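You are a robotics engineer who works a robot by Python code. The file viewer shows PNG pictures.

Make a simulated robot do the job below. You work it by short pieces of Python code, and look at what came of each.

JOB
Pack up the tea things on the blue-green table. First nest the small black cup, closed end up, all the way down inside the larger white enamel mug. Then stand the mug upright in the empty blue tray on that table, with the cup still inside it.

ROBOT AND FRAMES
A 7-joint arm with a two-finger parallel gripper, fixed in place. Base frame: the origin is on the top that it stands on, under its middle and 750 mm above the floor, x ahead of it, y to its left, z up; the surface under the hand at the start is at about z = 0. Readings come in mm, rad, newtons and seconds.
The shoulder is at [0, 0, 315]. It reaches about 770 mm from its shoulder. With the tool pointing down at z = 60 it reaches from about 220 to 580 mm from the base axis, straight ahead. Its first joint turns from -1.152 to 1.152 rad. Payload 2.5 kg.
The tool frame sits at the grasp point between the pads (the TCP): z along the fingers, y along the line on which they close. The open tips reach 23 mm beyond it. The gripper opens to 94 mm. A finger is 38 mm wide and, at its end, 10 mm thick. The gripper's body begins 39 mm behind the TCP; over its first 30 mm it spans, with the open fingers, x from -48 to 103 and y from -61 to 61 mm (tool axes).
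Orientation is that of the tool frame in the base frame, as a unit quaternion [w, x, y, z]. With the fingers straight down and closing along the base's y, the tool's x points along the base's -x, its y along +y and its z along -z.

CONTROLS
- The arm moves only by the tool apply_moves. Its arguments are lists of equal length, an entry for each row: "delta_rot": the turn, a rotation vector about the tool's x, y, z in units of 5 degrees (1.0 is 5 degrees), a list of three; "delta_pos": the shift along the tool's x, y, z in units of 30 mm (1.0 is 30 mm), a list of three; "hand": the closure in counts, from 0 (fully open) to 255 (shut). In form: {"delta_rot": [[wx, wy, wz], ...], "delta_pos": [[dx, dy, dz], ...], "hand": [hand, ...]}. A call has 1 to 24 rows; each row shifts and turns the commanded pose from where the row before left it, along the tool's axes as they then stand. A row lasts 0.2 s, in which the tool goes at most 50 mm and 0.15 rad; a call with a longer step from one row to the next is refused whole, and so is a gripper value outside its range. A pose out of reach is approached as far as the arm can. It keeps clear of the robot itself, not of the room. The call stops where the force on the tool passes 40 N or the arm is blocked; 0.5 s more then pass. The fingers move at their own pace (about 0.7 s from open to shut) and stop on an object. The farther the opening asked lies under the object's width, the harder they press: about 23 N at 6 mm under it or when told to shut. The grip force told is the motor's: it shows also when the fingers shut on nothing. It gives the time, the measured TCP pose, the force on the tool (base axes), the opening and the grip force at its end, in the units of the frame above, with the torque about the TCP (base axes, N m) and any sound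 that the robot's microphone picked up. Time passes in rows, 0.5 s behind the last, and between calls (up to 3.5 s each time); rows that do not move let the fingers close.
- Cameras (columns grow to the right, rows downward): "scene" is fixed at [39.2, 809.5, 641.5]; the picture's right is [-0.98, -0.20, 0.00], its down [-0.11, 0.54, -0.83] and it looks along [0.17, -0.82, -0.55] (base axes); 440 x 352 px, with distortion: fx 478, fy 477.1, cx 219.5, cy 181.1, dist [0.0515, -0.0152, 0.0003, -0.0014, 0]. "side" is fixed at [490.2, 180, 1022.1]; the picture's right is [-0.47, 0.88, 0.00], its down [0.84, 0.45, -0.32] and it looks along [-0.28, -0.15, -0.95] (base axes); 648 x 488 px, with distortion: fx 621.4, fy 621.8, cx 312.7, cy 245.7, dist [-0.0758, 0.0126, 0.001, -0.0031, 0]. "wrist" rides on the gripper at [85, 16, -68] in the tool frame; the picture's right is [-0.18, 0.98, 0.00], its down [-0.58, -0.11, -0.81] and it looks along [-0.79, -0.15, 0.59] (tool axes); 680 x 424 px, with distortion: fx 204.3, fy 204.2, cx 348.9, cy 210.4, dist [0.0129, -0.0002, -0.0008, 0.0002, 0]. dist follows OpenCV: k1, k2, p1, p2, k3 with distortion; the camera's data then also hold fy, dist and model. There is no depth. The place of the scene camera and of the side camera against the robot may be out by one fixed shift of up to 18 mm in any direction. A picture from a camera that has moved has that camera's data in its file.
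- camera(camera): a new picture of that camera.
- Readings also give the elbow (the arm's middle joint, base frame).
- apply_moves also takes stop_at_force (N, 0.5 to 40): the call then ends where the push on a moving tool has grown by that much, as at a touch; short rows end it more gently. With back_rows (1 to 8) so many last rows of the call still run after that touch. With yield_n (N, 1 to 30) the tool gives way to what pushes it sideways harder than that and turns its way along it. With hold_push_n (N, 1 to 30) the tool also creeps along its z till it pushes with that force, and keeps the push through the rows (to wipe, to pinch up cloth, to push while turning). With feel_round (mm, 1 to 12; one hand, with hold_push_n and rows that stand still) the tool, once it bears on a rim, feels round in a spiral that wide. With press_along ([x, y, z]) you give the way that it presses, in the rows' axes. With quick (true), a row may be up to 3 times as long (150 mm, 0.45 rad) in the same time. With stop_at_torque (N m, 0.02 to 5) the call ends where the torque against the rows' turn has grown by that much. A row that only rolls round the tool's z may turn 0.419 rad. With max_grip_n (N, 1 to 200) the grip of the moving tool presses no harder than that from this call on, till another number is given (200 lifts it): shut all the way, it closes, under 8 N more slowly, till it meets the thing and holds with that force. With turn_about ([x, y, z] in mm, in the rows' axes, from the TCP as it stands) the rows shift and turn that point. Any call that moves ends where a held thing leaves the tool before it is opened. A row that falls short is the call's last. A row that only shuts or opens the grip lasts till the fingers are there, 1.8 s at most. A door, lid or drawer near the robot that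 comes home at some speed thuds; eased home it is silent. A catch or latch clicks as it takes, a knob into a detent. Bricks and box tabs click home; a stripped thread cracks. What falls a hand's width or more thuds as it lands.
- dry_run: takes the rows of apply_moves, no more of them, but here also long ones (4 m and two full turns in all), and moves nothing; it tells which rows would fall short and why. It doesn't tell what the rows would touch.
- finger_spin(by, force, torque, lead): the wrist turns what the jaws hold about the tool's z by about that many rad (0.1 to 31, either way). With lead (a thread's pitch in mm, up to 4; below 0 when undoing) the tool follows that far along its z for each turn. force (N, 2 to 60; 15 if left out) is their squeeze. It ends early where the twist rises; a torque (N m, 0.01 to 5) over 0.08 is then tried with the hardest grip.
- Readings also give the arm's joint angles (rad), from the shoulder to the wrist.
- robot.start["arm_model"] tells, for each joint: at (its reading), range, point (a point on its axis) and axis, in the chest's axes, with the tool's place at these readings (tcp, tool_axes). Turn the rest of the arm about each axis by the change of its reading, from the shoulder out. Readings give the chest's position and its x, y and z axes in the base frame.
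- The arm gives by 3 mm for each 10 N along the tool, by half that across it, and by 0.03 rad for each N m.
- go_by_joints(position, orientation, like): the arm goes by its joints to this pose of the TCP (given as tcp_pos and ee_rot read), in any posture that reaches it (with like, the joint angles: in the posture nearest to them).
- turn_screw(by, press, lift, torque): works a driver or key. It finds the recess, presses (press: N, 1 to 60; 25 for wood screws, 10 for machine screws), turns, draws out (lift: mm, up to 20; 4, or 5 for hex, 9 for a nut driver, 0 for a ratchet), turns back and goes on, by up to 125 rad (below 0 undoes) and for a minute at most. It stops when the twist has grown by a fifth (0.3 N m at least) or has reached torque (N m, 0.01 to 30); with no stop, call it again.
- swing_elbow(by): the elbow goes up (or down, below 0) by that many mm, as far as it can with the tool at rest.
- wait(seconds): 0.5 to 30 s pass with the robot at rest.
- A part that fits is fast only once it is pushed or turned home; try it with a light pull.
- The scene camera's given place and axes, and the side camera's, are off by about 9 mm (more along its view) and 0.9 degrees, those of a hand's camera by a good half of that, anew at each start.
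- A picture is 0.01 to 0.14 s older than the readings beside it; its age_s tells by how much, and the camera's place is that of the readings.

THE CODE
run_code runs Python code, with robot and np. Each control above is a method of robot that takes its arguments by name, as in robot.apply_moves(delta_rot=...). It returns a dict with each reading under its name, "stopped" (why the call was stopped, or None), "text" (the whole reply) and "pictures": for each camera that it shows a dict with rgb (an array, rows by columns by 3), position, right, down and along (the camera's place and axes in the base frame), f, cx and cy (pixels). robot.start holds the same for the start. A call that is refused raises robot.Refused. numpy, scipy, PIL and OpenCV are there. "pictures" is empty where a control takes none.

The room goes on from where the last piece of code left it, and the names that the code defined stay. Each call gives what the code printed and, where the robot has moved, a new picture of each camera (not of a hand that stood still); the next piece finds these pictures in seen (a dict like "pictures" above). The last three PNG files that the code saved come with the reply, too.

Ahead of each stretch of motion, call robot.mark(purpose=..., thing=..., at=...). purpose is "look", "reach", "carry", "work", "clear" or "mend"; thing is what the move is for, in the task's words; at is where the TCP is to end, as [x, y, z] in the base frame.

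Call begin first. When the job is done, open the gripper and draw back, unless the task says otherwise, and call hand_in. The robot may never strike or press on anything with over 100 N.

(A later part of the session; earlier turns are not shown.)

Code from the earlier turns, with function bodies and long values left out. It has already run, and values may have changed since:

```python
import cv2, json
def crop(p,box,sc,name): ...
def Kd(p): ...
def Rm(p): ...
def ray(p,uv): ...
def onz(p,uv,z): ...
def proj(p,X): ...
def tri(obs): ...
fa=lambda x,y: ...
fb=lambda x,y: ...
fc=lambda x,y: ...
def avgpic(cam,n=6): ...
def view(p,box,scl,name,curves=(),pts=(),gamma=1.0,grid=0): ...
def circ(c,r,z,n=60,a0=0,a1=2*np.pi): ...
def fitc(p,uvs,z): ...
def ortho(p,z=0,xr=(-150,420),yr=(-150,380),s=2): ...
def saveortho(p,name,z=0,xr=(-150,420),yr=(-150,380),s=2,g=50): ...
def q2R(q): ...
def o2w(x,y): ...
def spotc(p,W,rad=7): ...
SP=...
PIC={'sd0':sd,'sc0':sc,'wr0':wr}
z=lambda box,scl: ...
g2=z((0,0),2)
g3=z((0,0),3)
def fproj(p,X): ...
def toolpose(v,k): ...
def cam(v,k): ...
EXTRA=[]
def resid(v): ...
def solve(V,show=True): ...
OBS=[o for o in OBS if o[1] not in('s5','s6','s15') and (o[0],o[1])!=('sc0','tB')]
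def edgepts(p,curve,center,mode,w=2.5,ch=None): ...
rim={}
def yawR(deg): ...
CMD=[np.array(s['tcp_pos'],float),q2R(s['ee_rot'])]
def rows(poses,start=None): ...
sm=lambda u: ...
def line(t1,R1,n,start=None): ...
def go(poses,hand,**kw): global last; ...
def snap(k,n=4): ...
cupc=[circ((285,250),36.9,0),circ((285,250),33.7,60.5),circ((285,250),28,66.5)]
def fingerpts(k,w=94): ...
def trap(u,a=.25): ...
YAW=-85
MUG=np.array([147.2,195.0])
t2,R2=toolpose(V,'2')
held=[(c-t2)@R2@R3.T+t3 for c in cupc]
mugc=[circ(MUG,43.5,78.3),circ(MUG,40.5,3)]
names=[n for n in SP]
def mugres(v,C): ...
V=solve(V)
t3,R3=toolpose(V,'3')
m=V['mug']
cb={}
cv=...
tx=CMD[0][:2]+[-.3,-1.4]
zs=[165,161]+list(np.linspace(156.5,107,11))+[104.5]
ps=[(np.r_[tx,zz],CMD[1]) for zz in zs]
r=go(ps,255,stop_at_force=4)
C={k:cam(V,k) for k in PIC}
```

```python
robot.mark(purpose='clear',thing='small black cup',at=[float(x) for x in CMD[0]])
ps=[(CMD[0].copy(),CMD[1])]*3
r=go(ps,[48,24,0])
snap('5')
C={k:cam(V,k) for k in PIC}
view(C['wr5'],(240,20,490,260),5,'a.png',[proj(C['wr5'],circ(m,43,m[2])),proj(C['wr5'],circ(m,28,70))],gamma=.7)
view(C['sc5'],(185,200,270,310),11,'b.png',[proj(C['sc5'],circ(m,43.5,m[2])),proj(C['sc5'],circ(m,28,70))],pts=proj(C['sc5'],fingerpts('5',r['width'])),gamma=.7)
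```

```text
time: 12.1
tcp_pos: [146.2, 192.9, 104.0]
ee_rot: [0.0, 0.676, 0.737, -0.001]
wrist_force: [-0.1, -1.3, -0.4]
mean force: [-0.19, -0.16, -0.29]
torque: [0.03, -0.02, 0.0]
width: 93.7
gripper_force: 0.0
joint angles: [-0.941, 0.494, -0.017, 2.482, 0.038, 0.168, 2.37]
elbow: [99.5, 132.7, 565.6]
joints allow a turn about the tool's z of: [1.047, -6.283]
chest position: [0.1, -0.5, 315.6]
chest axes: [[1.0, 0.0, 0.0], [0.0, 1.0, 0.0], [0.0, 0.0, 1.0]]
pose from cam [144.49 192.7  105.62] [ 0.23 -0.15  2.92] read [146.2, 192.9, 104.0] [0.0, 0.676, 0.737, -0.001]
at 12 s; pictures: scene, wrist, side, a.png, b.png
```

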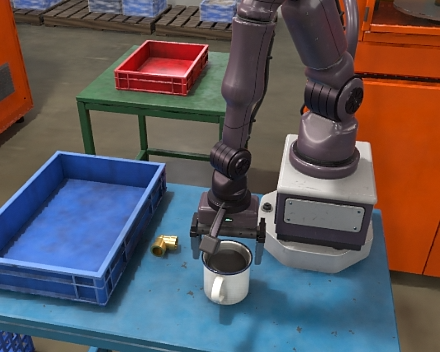

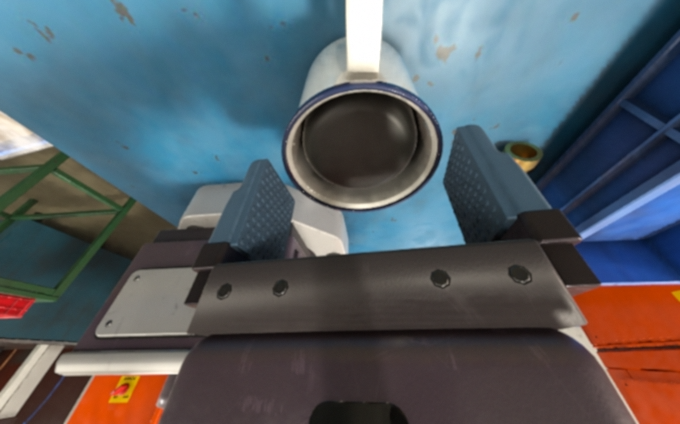

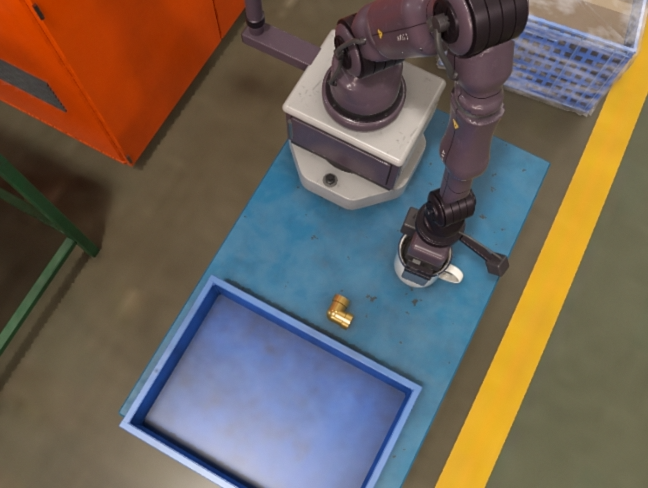

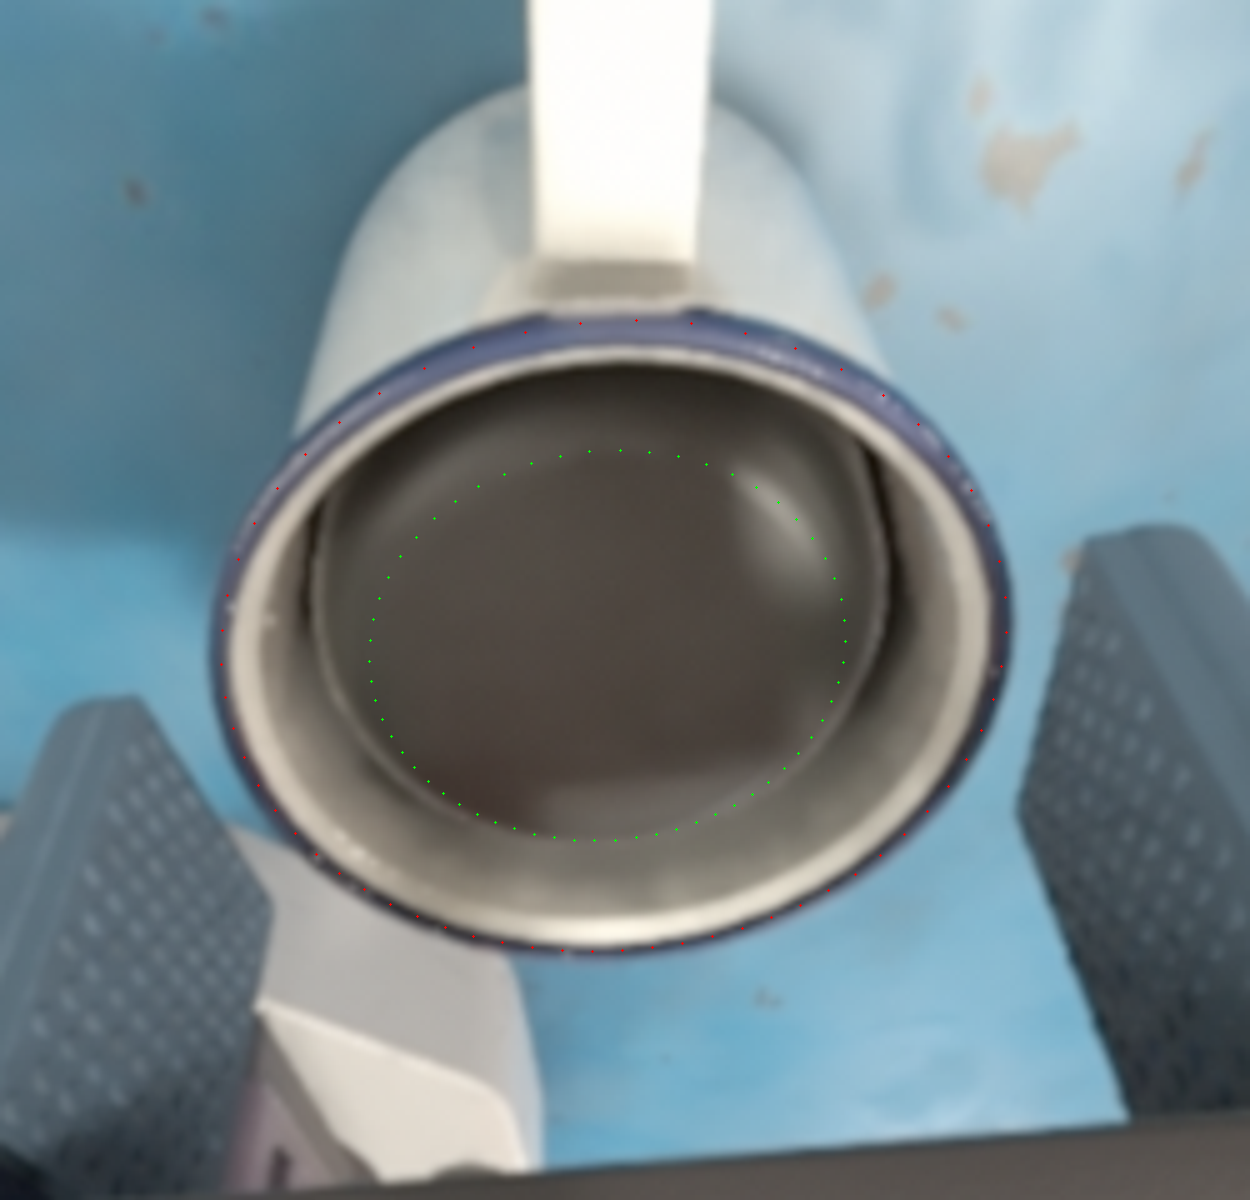

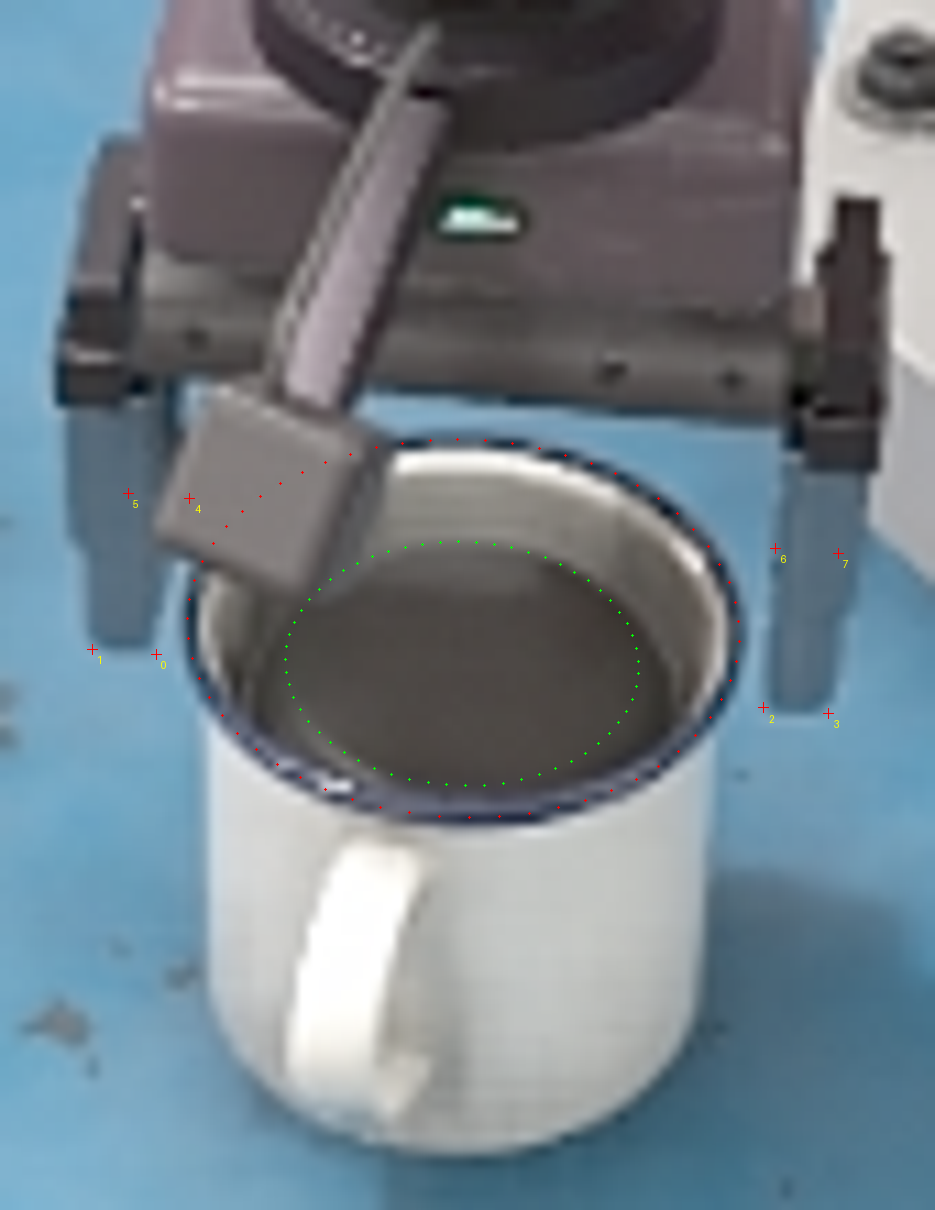

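```python
h5=z((240,20),5)
c5,d5,e5=fitc(C['wr5'],[h5(*q) for q in[(208,660),(245,780),(400,917),(590,958),(800,907),(970,770),(1014,630),(975,480),(840,350),(400,358),(255,490)]],m[2])
t5,R5=toolpose(V,'5');off=R5.T@(np.r_[c5,m[2]]-t5);print('mug',c5,d5,e5,'in tool',off)
tx=CMD[0][:2]+(np.array([146.6,195.8])-t5[:2])
robot.mark(purpose='reach',thing='white enamel mug',at=[float(tx[0]),float(tx[1]),72])
t0=CMD[0].copy()
if abs(off[1])<1.5:
    ps=[(np.r_[t0[:2]+(tx-t0[:2])*min(1,(i+1)/3),zz],CMD[1]) for i,zz in enumerate(np.linspace(100.5,72.5,7))]
    r=go(ps,0,stop_at_force=5)
    if not r['stopped']:
        r=go([(CMD[0].copy(),CMD[1])],255,max_grip_n=23)
```

```text
mug [146.48 194.79] 88.4 0.3 in tool [ 1.89  0.48 25.51]
time: 13.9
tcp_pos: [147.0, 195.8, 72.3]
ee_rot: [0.0, 0.676, 0.737, -0.001]
wrist_force: [-0.1, 0.0, 0.7]
torque: [-0.05, 0.0, 0.02]
width: 93.7
gripper_force: 0.1
joint angles: [-0.937, 0.635, -0.009, 2.445, 0.052, 0.061, 2.361]
elbow: [119.4, 160.8, 538.4]
joints allow a turn about the tool's z of: [1.745, -2.269]
chest position: [0.1, -0.5, 315.6]
chest axes: [[1.0, 0.0, 0.0], [0.0, 1.0, 0.0], [0.0, 0.0, 1.0]]
time: 14.8
tcp_pos: [146.9, 195.9, 72.5]
ee_rot: [0.001, 0.676, 0.737, 0.0]
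wrist_force: [-0.3, -0.3, 0.4]
mean force: [-0.38, -0.17, 0.23]
torque: [0.03, -0.03, 0.01]
width: 87.0
gripper_force: 23.2
joint angles: [-0.939, 0.635, -0.009, 2.447, 0.054, 0.061, 2.361]
elbow: [117.1, 164.4, 539.2]
joints allow a turn about the tool's z of: [1.745, -2.269]
chest position: [0.1, -0.5, 315.6]
chest axes: [[1.0, 0.0, 0.0], [0.0, 1.0, 0.0], [0.0, 0.0, 1.0]]
at 15 s; pictures: scene, wrist, side
```

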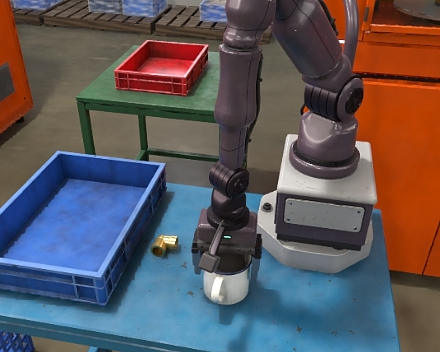

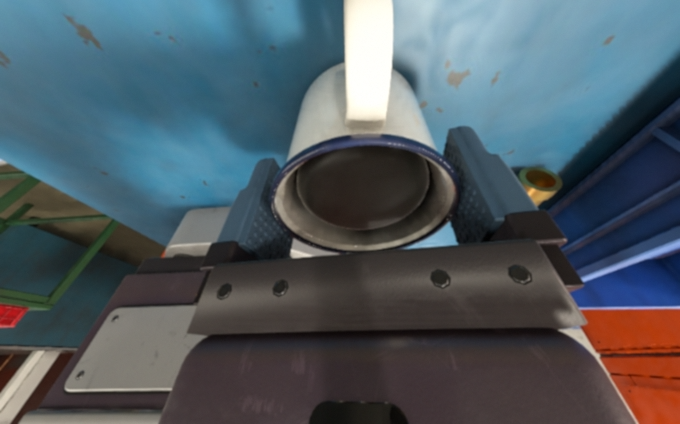

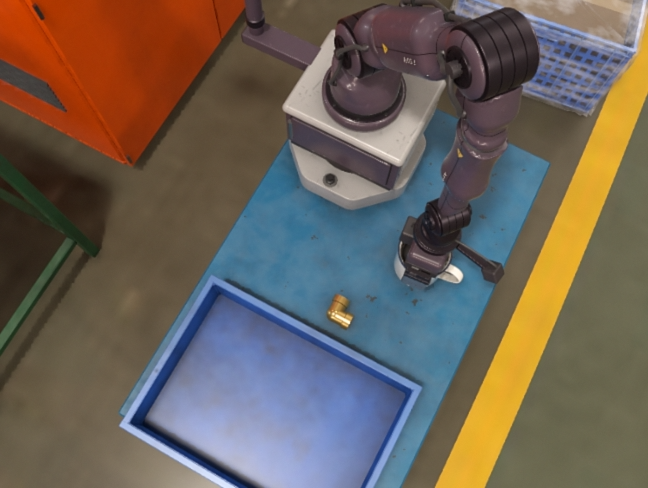

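```python
snap('6',2)
print('tray floor corner',tri([(C['sd0'],g2(289,846)),(C['sc0'],g3(195,535))]))
T=np.array([468.,105]);t0=CMD[0].copy();n=18
ps=[(np.r_[t0[:2]+(T-t0[:2])*sm((i-2)/13),t0[2]+(184-t0[2])*sm(i/7)-(184-100)*sm((i-11.5)/6.5)],CMD[1]) for i in range(1,n+1)]
for p,_ in ps: print(p)
d=robot.dry_run(**rows(ps),hand=[255]*n);print(d['text'])
if 'every row is in reach' in d['text']:
    robot.mark(purpose='carry',thing='white enamel mug with the cup inside',at=[468,105,77])
    r=go(ps,255)
```

```text
pose from cam [145.1  196.52  74.24] [-1.4   1.63  1.09] read [146.9, 195.9, 72.5] [0.001, 0.676, 0.737, 0.0]
tray floor corner (array([590.45, -67.74,   8.62]), [0.4, 0.4])
[147.3  196.5   78.68]
[147.3 196.5  94.6]
[152.7  194.96 116.38]
[167.74 190.67 140.12]
[190.65 184.13 161.9 ]
[219.7  175.84 177.82]
[253.13 166.31 184.  ]
[289.18 156.02 184.  ]
[326.12 145.48 184.  ]
[362.17 135.19 184.  ]
[395.6  125.66 184.  ]
[424.65 117.37 182.59]
[447.56 110.83 172.64]
[462.6  106.54 156.28]
[468.   105.   137.16]
[468.   105.   118.96]
[468.   105.   105.35]
[468. 105. 100.]
every row is in reach
time: 16.7
tcp_pos: [249.4, 167.0, 181.9]
ee_rot: [-0.001, 0.675, 0.738, -0.002]
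wrist_force: [-0.2, 0.3, -0.9]
torque: [0.02, 0.0, 0.04]
width: 0.0
gripper_force: 17.7
joint angles: [-0.614, 0.312, -0.023, 2.269, 0.009, 0.565, 2.068]
elbow: [99.5, 71.2, 590.7]
joints allow a turn about the tool's z of: [1.222, -6.109]
chest position: [0.1, -0.5, 315.6]
chest axes: [[1.0, 0.0, 0.0], [0.0, 1.0, 0.0], [0.0, 0.0, 1.0]]
stopped in row 7: the held thing left the tool; the commanded pose is now the measured one
at 17 s; pictures: scene, wrist, side
```

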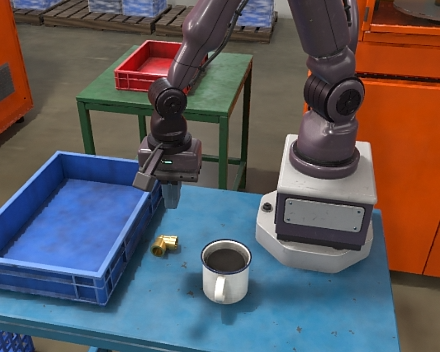

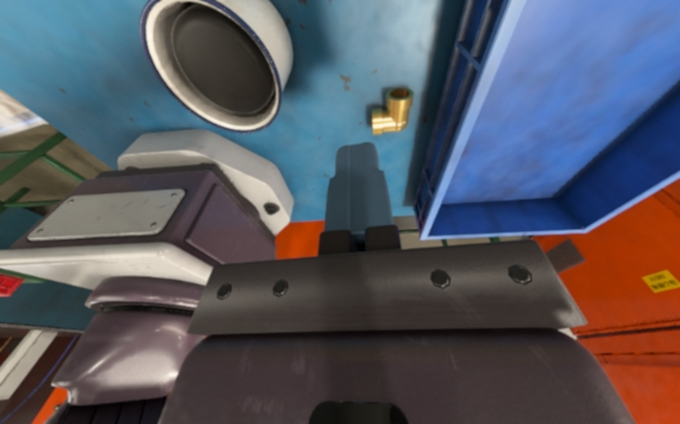

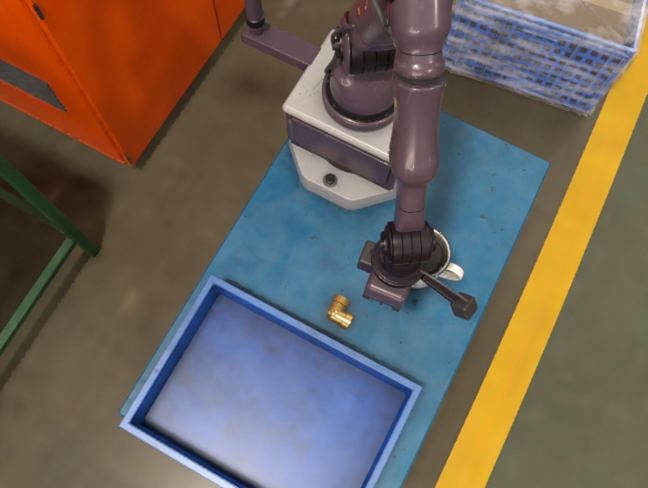

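```python
snap('7',6)
C={k:cam(V,k) for k in PIC}
view(C['wr7'],(125,0,315,150),6,'a.png',[proj(C['wr7'],circ(m,43,m[2])),proj(C['wr7'],circ(m,28,70))],gamma=.7)
view(C['sc7'],(190,230,265,315),13,'b.png',[proj(C['sc7'],circ(m,43.5,m[2])),proj(C['sc7'],circ(m,28,70))],gamma=.7)
view(C['wr6'],(200,40,560,290),4,'c.png',[proj(C['wr6'],circ(m,43,m[2]))],pts=proj(C['wr6'],fingerpts('6',87)),gamma=.7)
```

```text
pose from cam [247.13 166.15 182.99] [-3.45  0.06 -0.52] read [249.4, 167.0, 181.9] [-0.001, 0.675, 0.738, -0.002]
at 17 s; pictures: a.png, b.png, c.png
```

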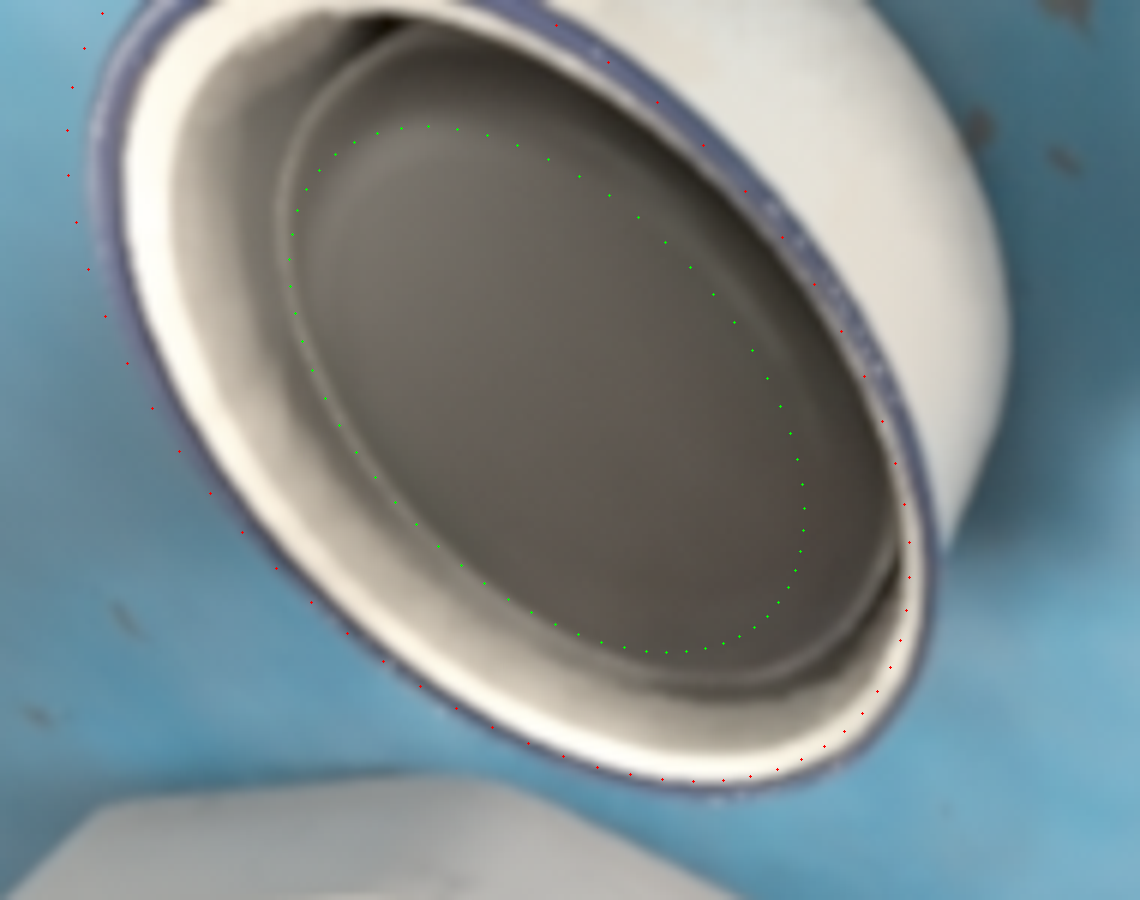

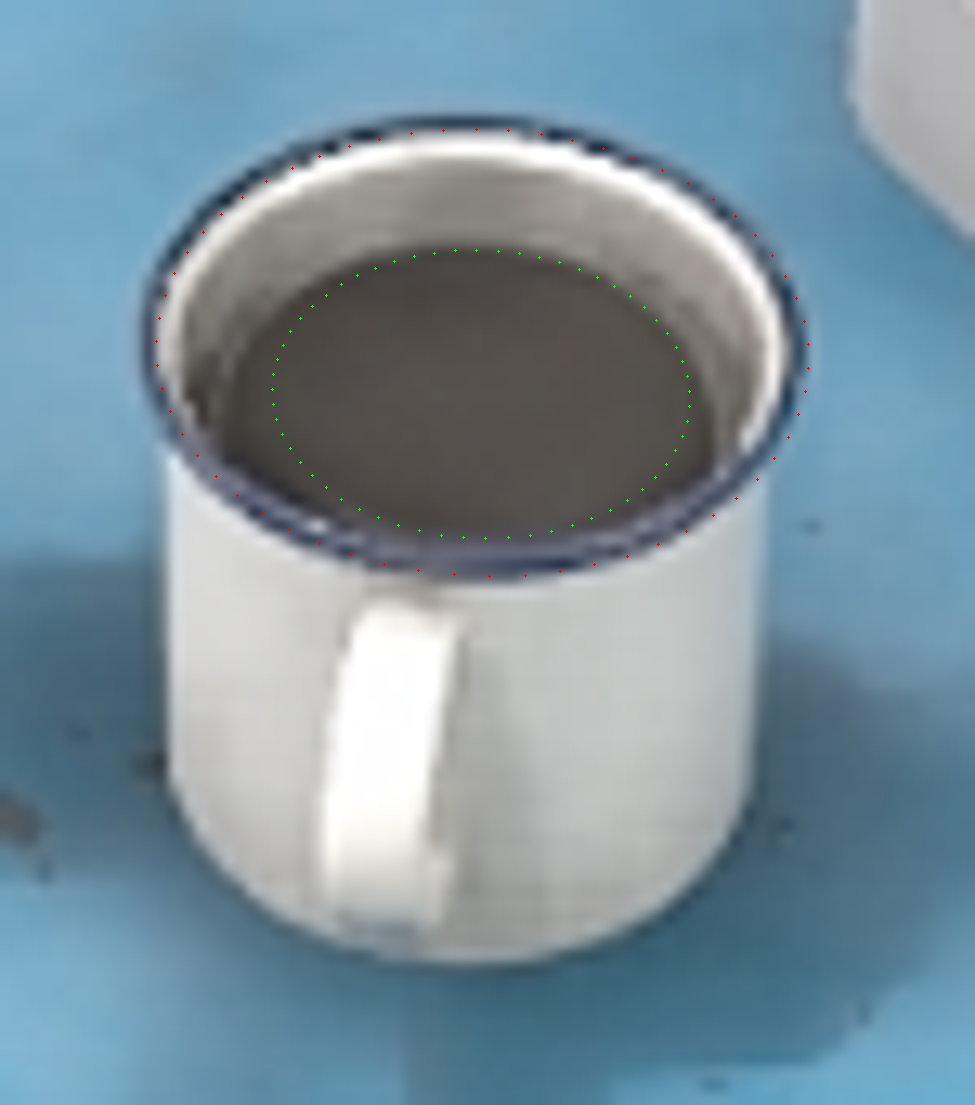

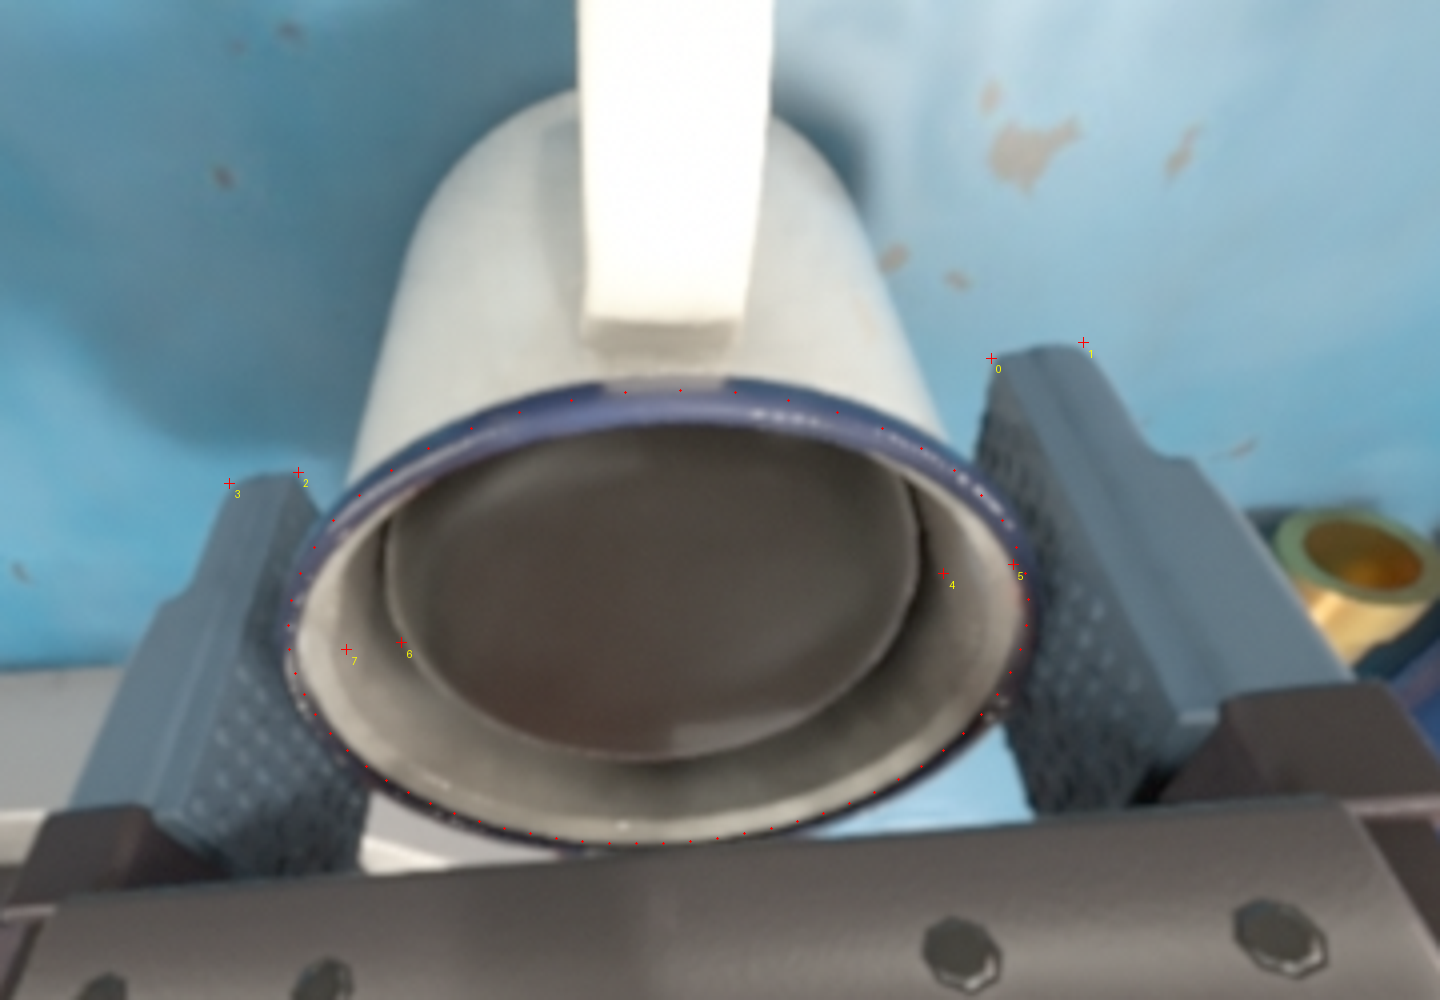

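```python
view(C['sc6'],(185,215,270,315),12,'a.png',[proj(C['sc6'],circ(m,43.5,m[2]))],pts=proj(C['sc6'],fingerpts('6',87)),gamma=.7)
view(C['sd7'],(385,215,480,305),12,'b.png',[proj(C['sd7'],circ(m,43.5,m[2]))],gamma=.7)
view(C['wr7'],(290,120,430,270),7,'c.png',gamma=.6)
```

```text
at 17 s; pictures: a.png, b.png, c.png
```

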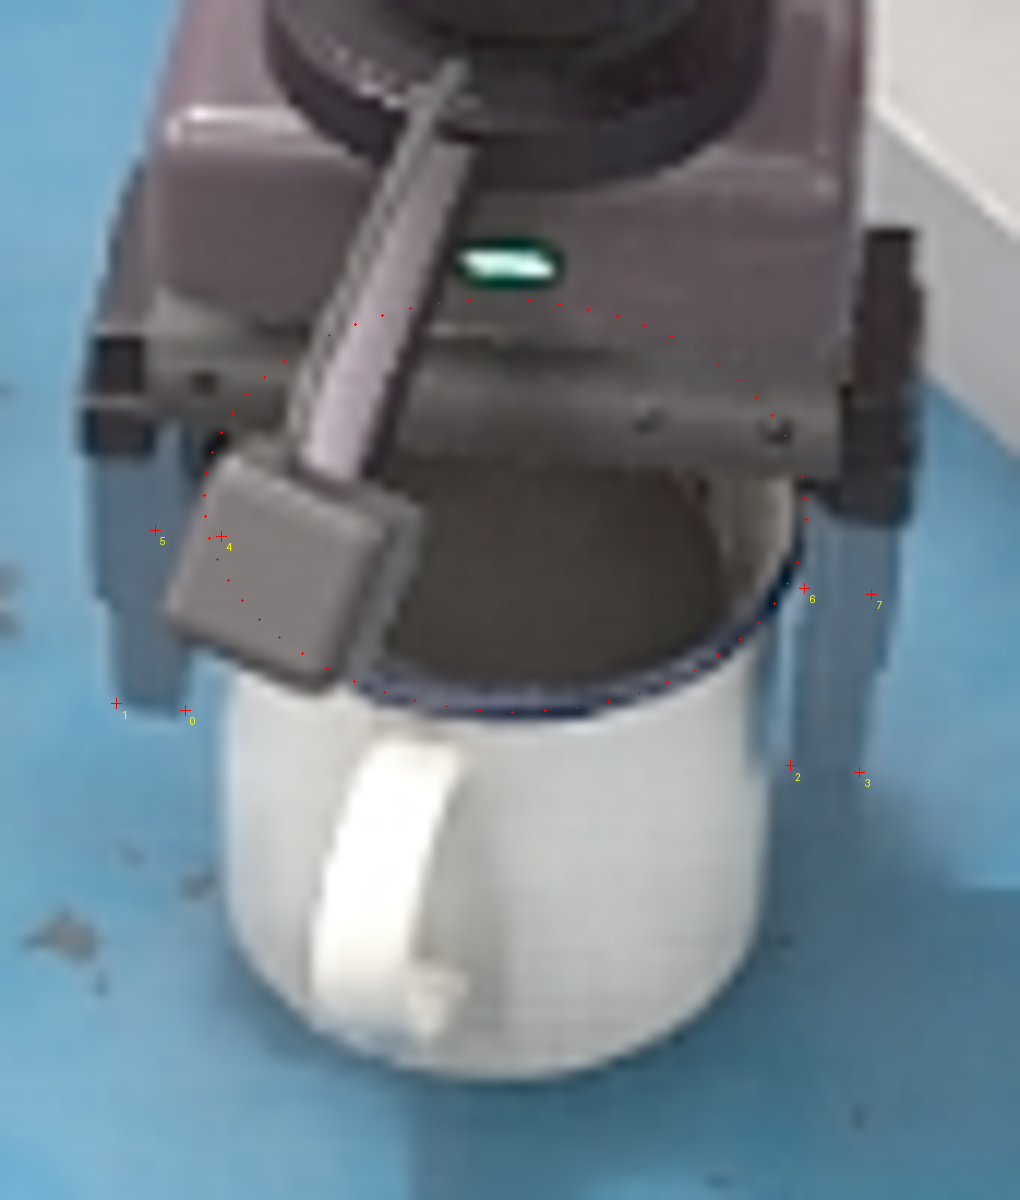

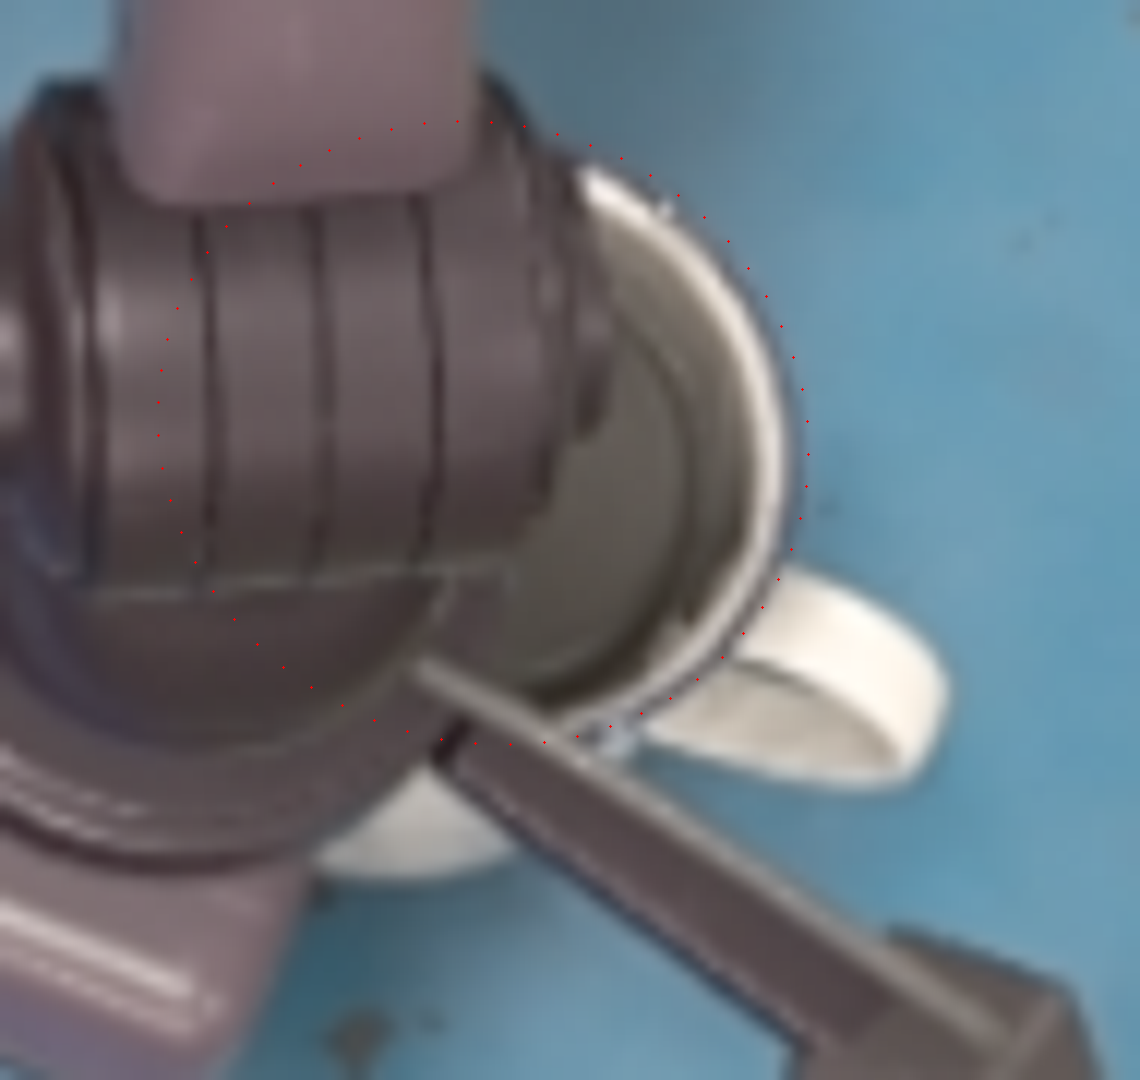

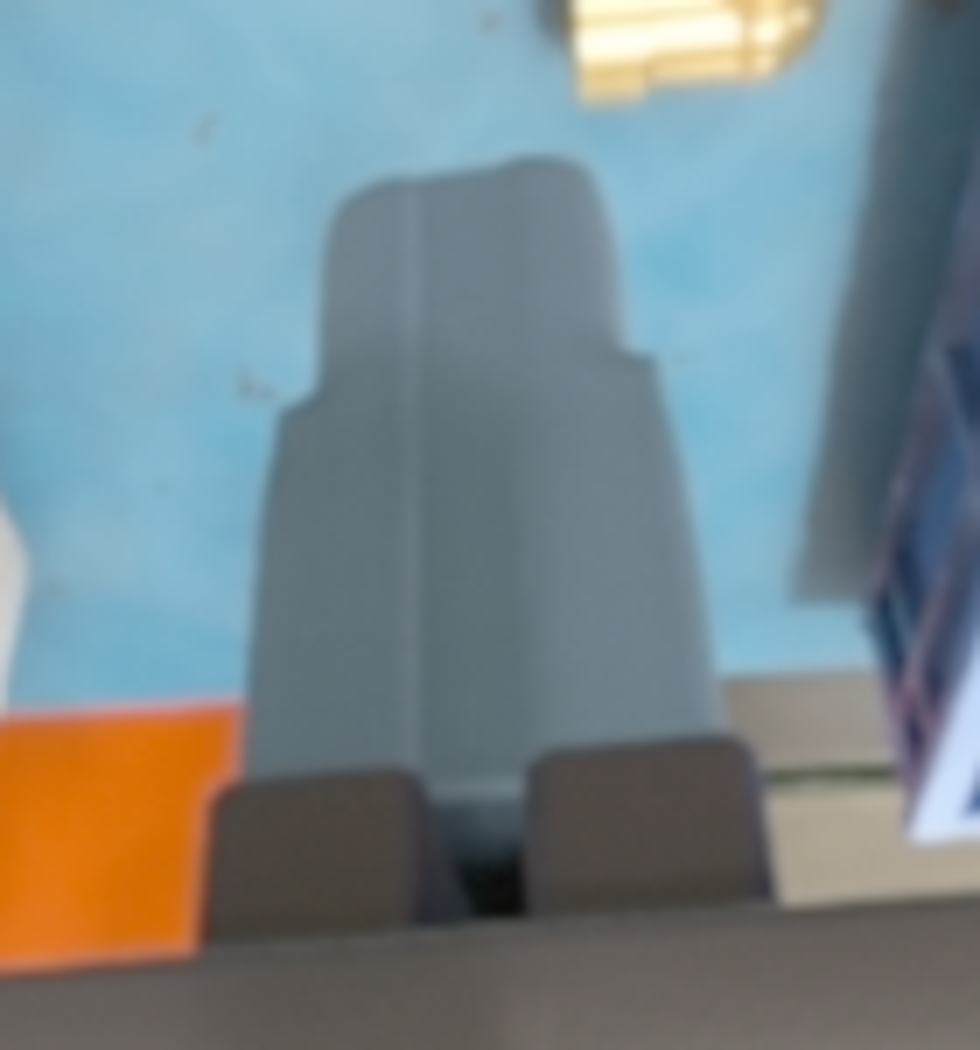

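```python
cv=proj(C['sc7'],circ((148.3,193.8),43.5,m[2],48));e=edgepts(C['sc7'],cv,cv.mean(0),'dark',2);print('scene',fitc(C['sc7'],e,m[2]))
h7=z((125,0),6)
print('wrist',fitc(C['wr7'],[h7(*q) for q in[(135,40),(105,180),(150,370),(260,540),(420,685),(600,775),(720,790),(850,750),(925,620),(905,420),(800,235),(650,80)]],m[2]))
M2=np.array([148.4,194.6])
robot.mark(purpose='mend',thing='white enamel mug',at=[148.4,194.6,69])
t0=CMD[0].copy();n=8;Rs=line(t0,yawR(YAW),n)
ps=[(np.r_[t0[:2]+(M2-t0[:2])*sm(i/(n-1)),t0[2]+(110-t0[2])*sm(i/n)],Rs[i-1][1]) for i in range(1,n+1)]
r=go(ps,0,max_grip_n=200)
snap('8')
C={k:cam(V,k) for k in PIC}
cv=proj(C['wr8'],circ((148.3,193.8),42.7,m[2],48));e=edgepts(C['wr8'],cv,cv.mean(0),'dark',4)
c8,d8,e8=fitc(C['wr8'],e,m[2]);t8,R8=toolpose(V,'8');print(c8,d8,e8,'in tool',R8.T@(np.r_[c8,m[2]]-t8))
view(C['wr8'],(240,20,490,260),5,'a.png',[cv,e],gamma=.7)
```

```text
scene (array([148.54, 193.63]), np.float64(86.7), 0.23)
wrist (array([148.95, 193.19]), np.float64(86.7), 0.39)
time: 18.8
tcp_pos: [148.7, 194.2, 109.7]
ee_rot: [0.0, 0.675, 0.738, -0.003]
wrist_force: [0.4, 0.0, -0.2]
torque: [0.02, 0.01, -0.04]
width: 93.8
gripper_force: 0.2
joint angles: [-0.932, 0.475, -0.012, 2.47, 0.023, 0.204, 2.381]
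elbow: [96.8, 128.9, 567.8]
joints allow a turn about the tool's z of: [1.047, -6.283]
chest position: [0.1, -0.5, 315.6]
chest axes: [[1.0, 0.0, 0.0], [0.0, 1.0, 0.0], [0.0, 0.0, 1.0]]
pose from cam [146.66 194.04 111.44] [-2.47 -0.67 -1.99] read [148.7, 194.2, 109.7] [0.0, 0.675, 0.738, -0.003]
[147.99 193.4 ] 85.9 0.4 in tool [-0.53 -0.65 31.22]
at 19 s; pictures: scene, wrist, side, a.png
```

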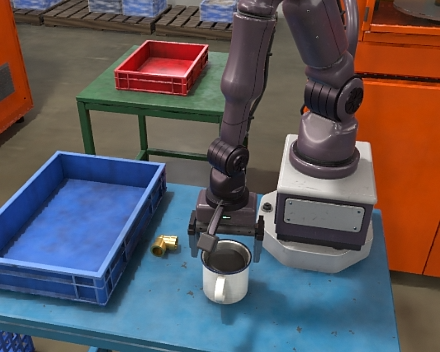

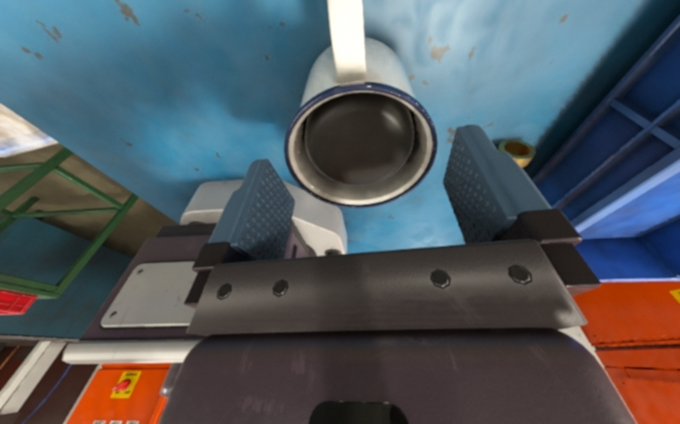

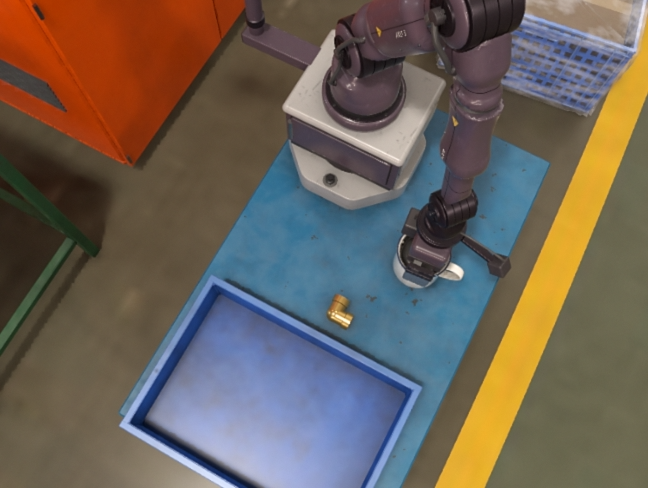

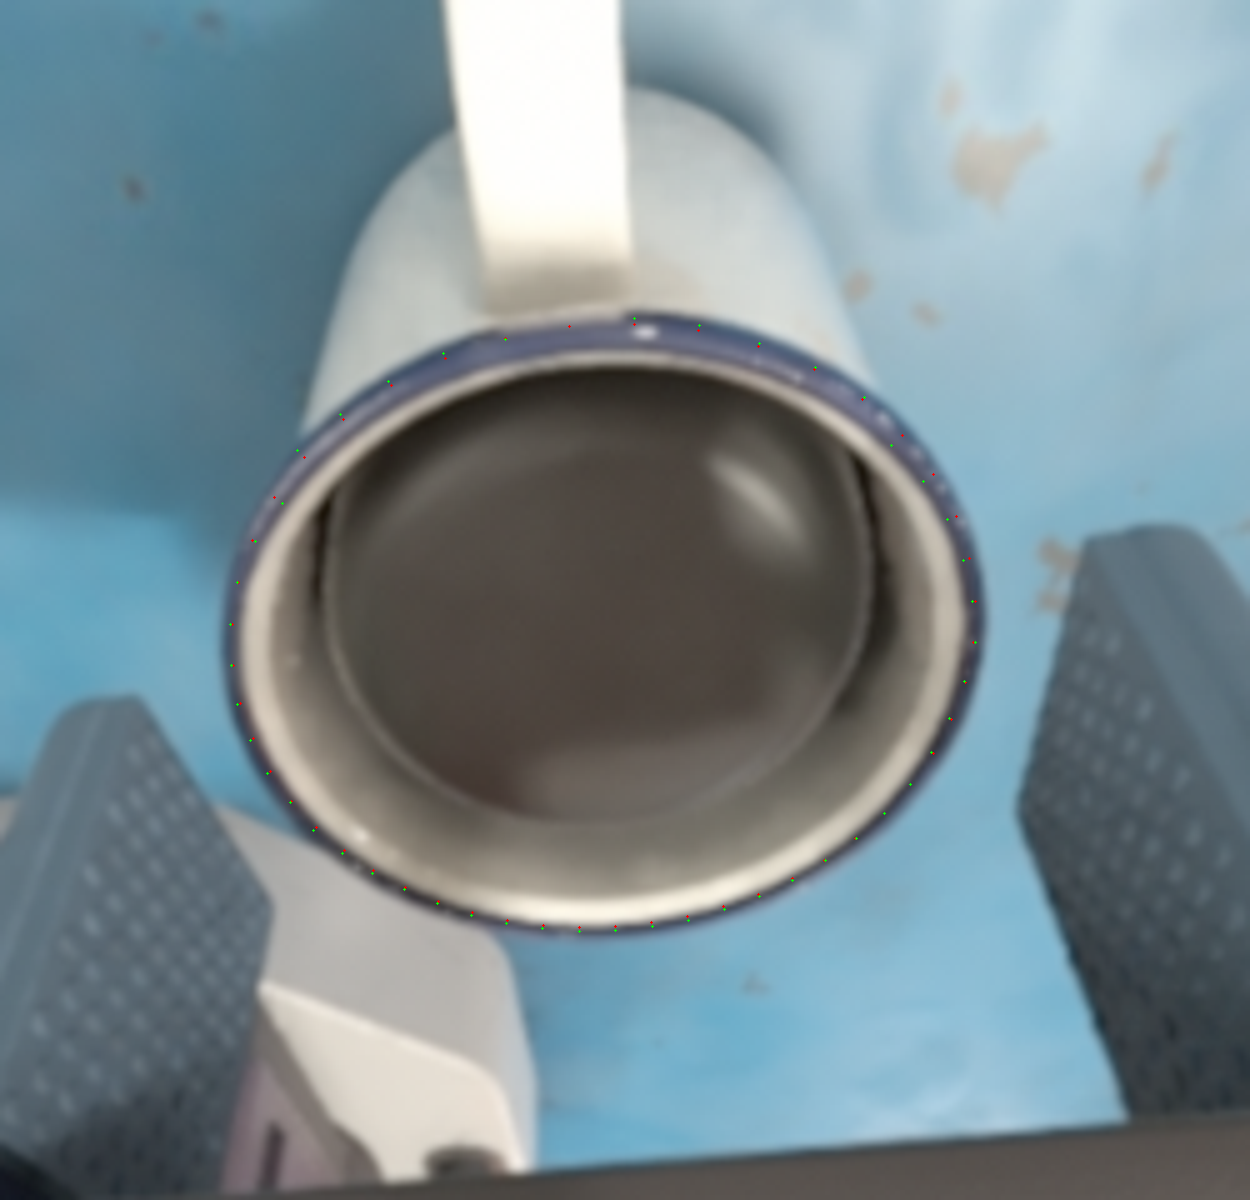

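```python
t0=CMD[0].copy();tx=t0[:2]+[-.6,0]
robot.mark(purpose='mend',thing='white enamel mug',at=[float(tx[0]),float(tx[1]),69])
ps=[(np.r_[tx,zz],CMD[1]) for zz in np.linspace(106,69,9)]
r=go(ps,0,stop_at_force=5)
def rimtool(k,zt):
    p=cam(V,k);t,R=toolpose(V,k[2:])
    cv=proj(p,circ((0,0),42.7,zt,48)@R.T+t);return cv
if not r['stopped']:
    r=go([(CMD[0].copy(),CMD[1])]*3,255)
    snap('9',2)
    ps=line(CMD[0]+[0,0,8],CMD[1],3);ps+=[ps[-1]]*3
    r=go(ps,255)
    snap('10',2)
    cv=rimtool('wr9',69-78.5)
    view(PIC['wr9'],(200,40,560,290),3,'a.png',[cv],gamma=.7);view(PIC['wr10'],(200,40,560,290),3,'b.png',[cv],gamma=.7)
    a=np.hstack([PIC[k]['rgb'][215:315,185:270] for k in('sc9','sc10')]);view({'rgb':a},(0,0,170,100),8,'c.png')
```

```text
time: 21.0
tcp_pos: [148.2, 195.6, 69.3]
ee_rot: [0.0, 0.675, 0.738, -0.003]
wrist_force: [0.3, -0.2, -1.1]
torque: [0.01, 0.03, 0.02]
width: 93.8
gripper_force: 0.0
joint angles: [-0.929, 0.646, -0.005, 2.442, 0.038, 0.058, 2.37]
elbow: [121.3, 162.5, 539.8]
joints allow a turn about the tool's z of: [1.745, -2.269]
chest position: [0.1, -0.5, 315.6]
chest axes: [[1.0, 0.0, 0.0], [0.0, 1.0, 0.0], [0.0, 0.0, 1.0]]
time: 22.0
tcp_pos: [148.1, 195.6, 69.5]
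ee_rot: [0.002, 0.675, 0.738, -0.001]
wrist_force: [0.3, 1.0, 0.5]
mean force: [-0.02, -0.26, 0.09]
torque: [-0.03, 0.05, 0.01]
width: 85.9
gripper_force: 23.1
joint angles: [-0.934, 0.646, -0.009, 2.443, 0.038, 0.056, 2.37]
elbow: [121.3, 162.5, 539.8]
joints allow a turn about the tool's z of: [1.745, -2.269]
chest position: [0.1, -0.5, 315.6]
chest axes: [[1.0, 0.0, 0.0], [0.0, 1.0, 0.0], [0.0, 0.0, 1.0]]
pose from cam [144.47 194.04  71.16] [-0.88  3.63  0.5 ] read [148.1, 195.6, 69.5] [0.002, 0.675, 0.738, -0.001]
time: 23.3
tcp_pos: [146.3, 194.8, 77.6]
ee_rot: [0.002, 0.675, 0.738, -0.001]
wrist_force: [-0.8, -0.1, -2.1]
mean force: [-0.33, 0.04, -1.85]
torque: [0.02, 0.02, 0.0]
width: 85.9
gripper_force: 23.1
joint angles: [-0.937, 0.611, -0.012, 2.452, 0.042, 0.08, 2.368]
elbow: [114.2, 155.7, 545.8]
joints allow a turn about the tool's z of: [1.571, -2.269]
chest position: [0.1, -0.5, 315.6]
chest axes: [[1.0, 0.0, 0.0], [0.0, 1.0, 0.0], [0.0, 0.0, 1.0]]
pose from cam [145.89 194.56  78.25] [-0.84  2.9  -0.96] read [146.3, 194.8, 77.6] [0.002, 0.675, 0.738, -0.001]
at 23 s; pictures: scene, wrist, side, a.png, b.png, c.png
```

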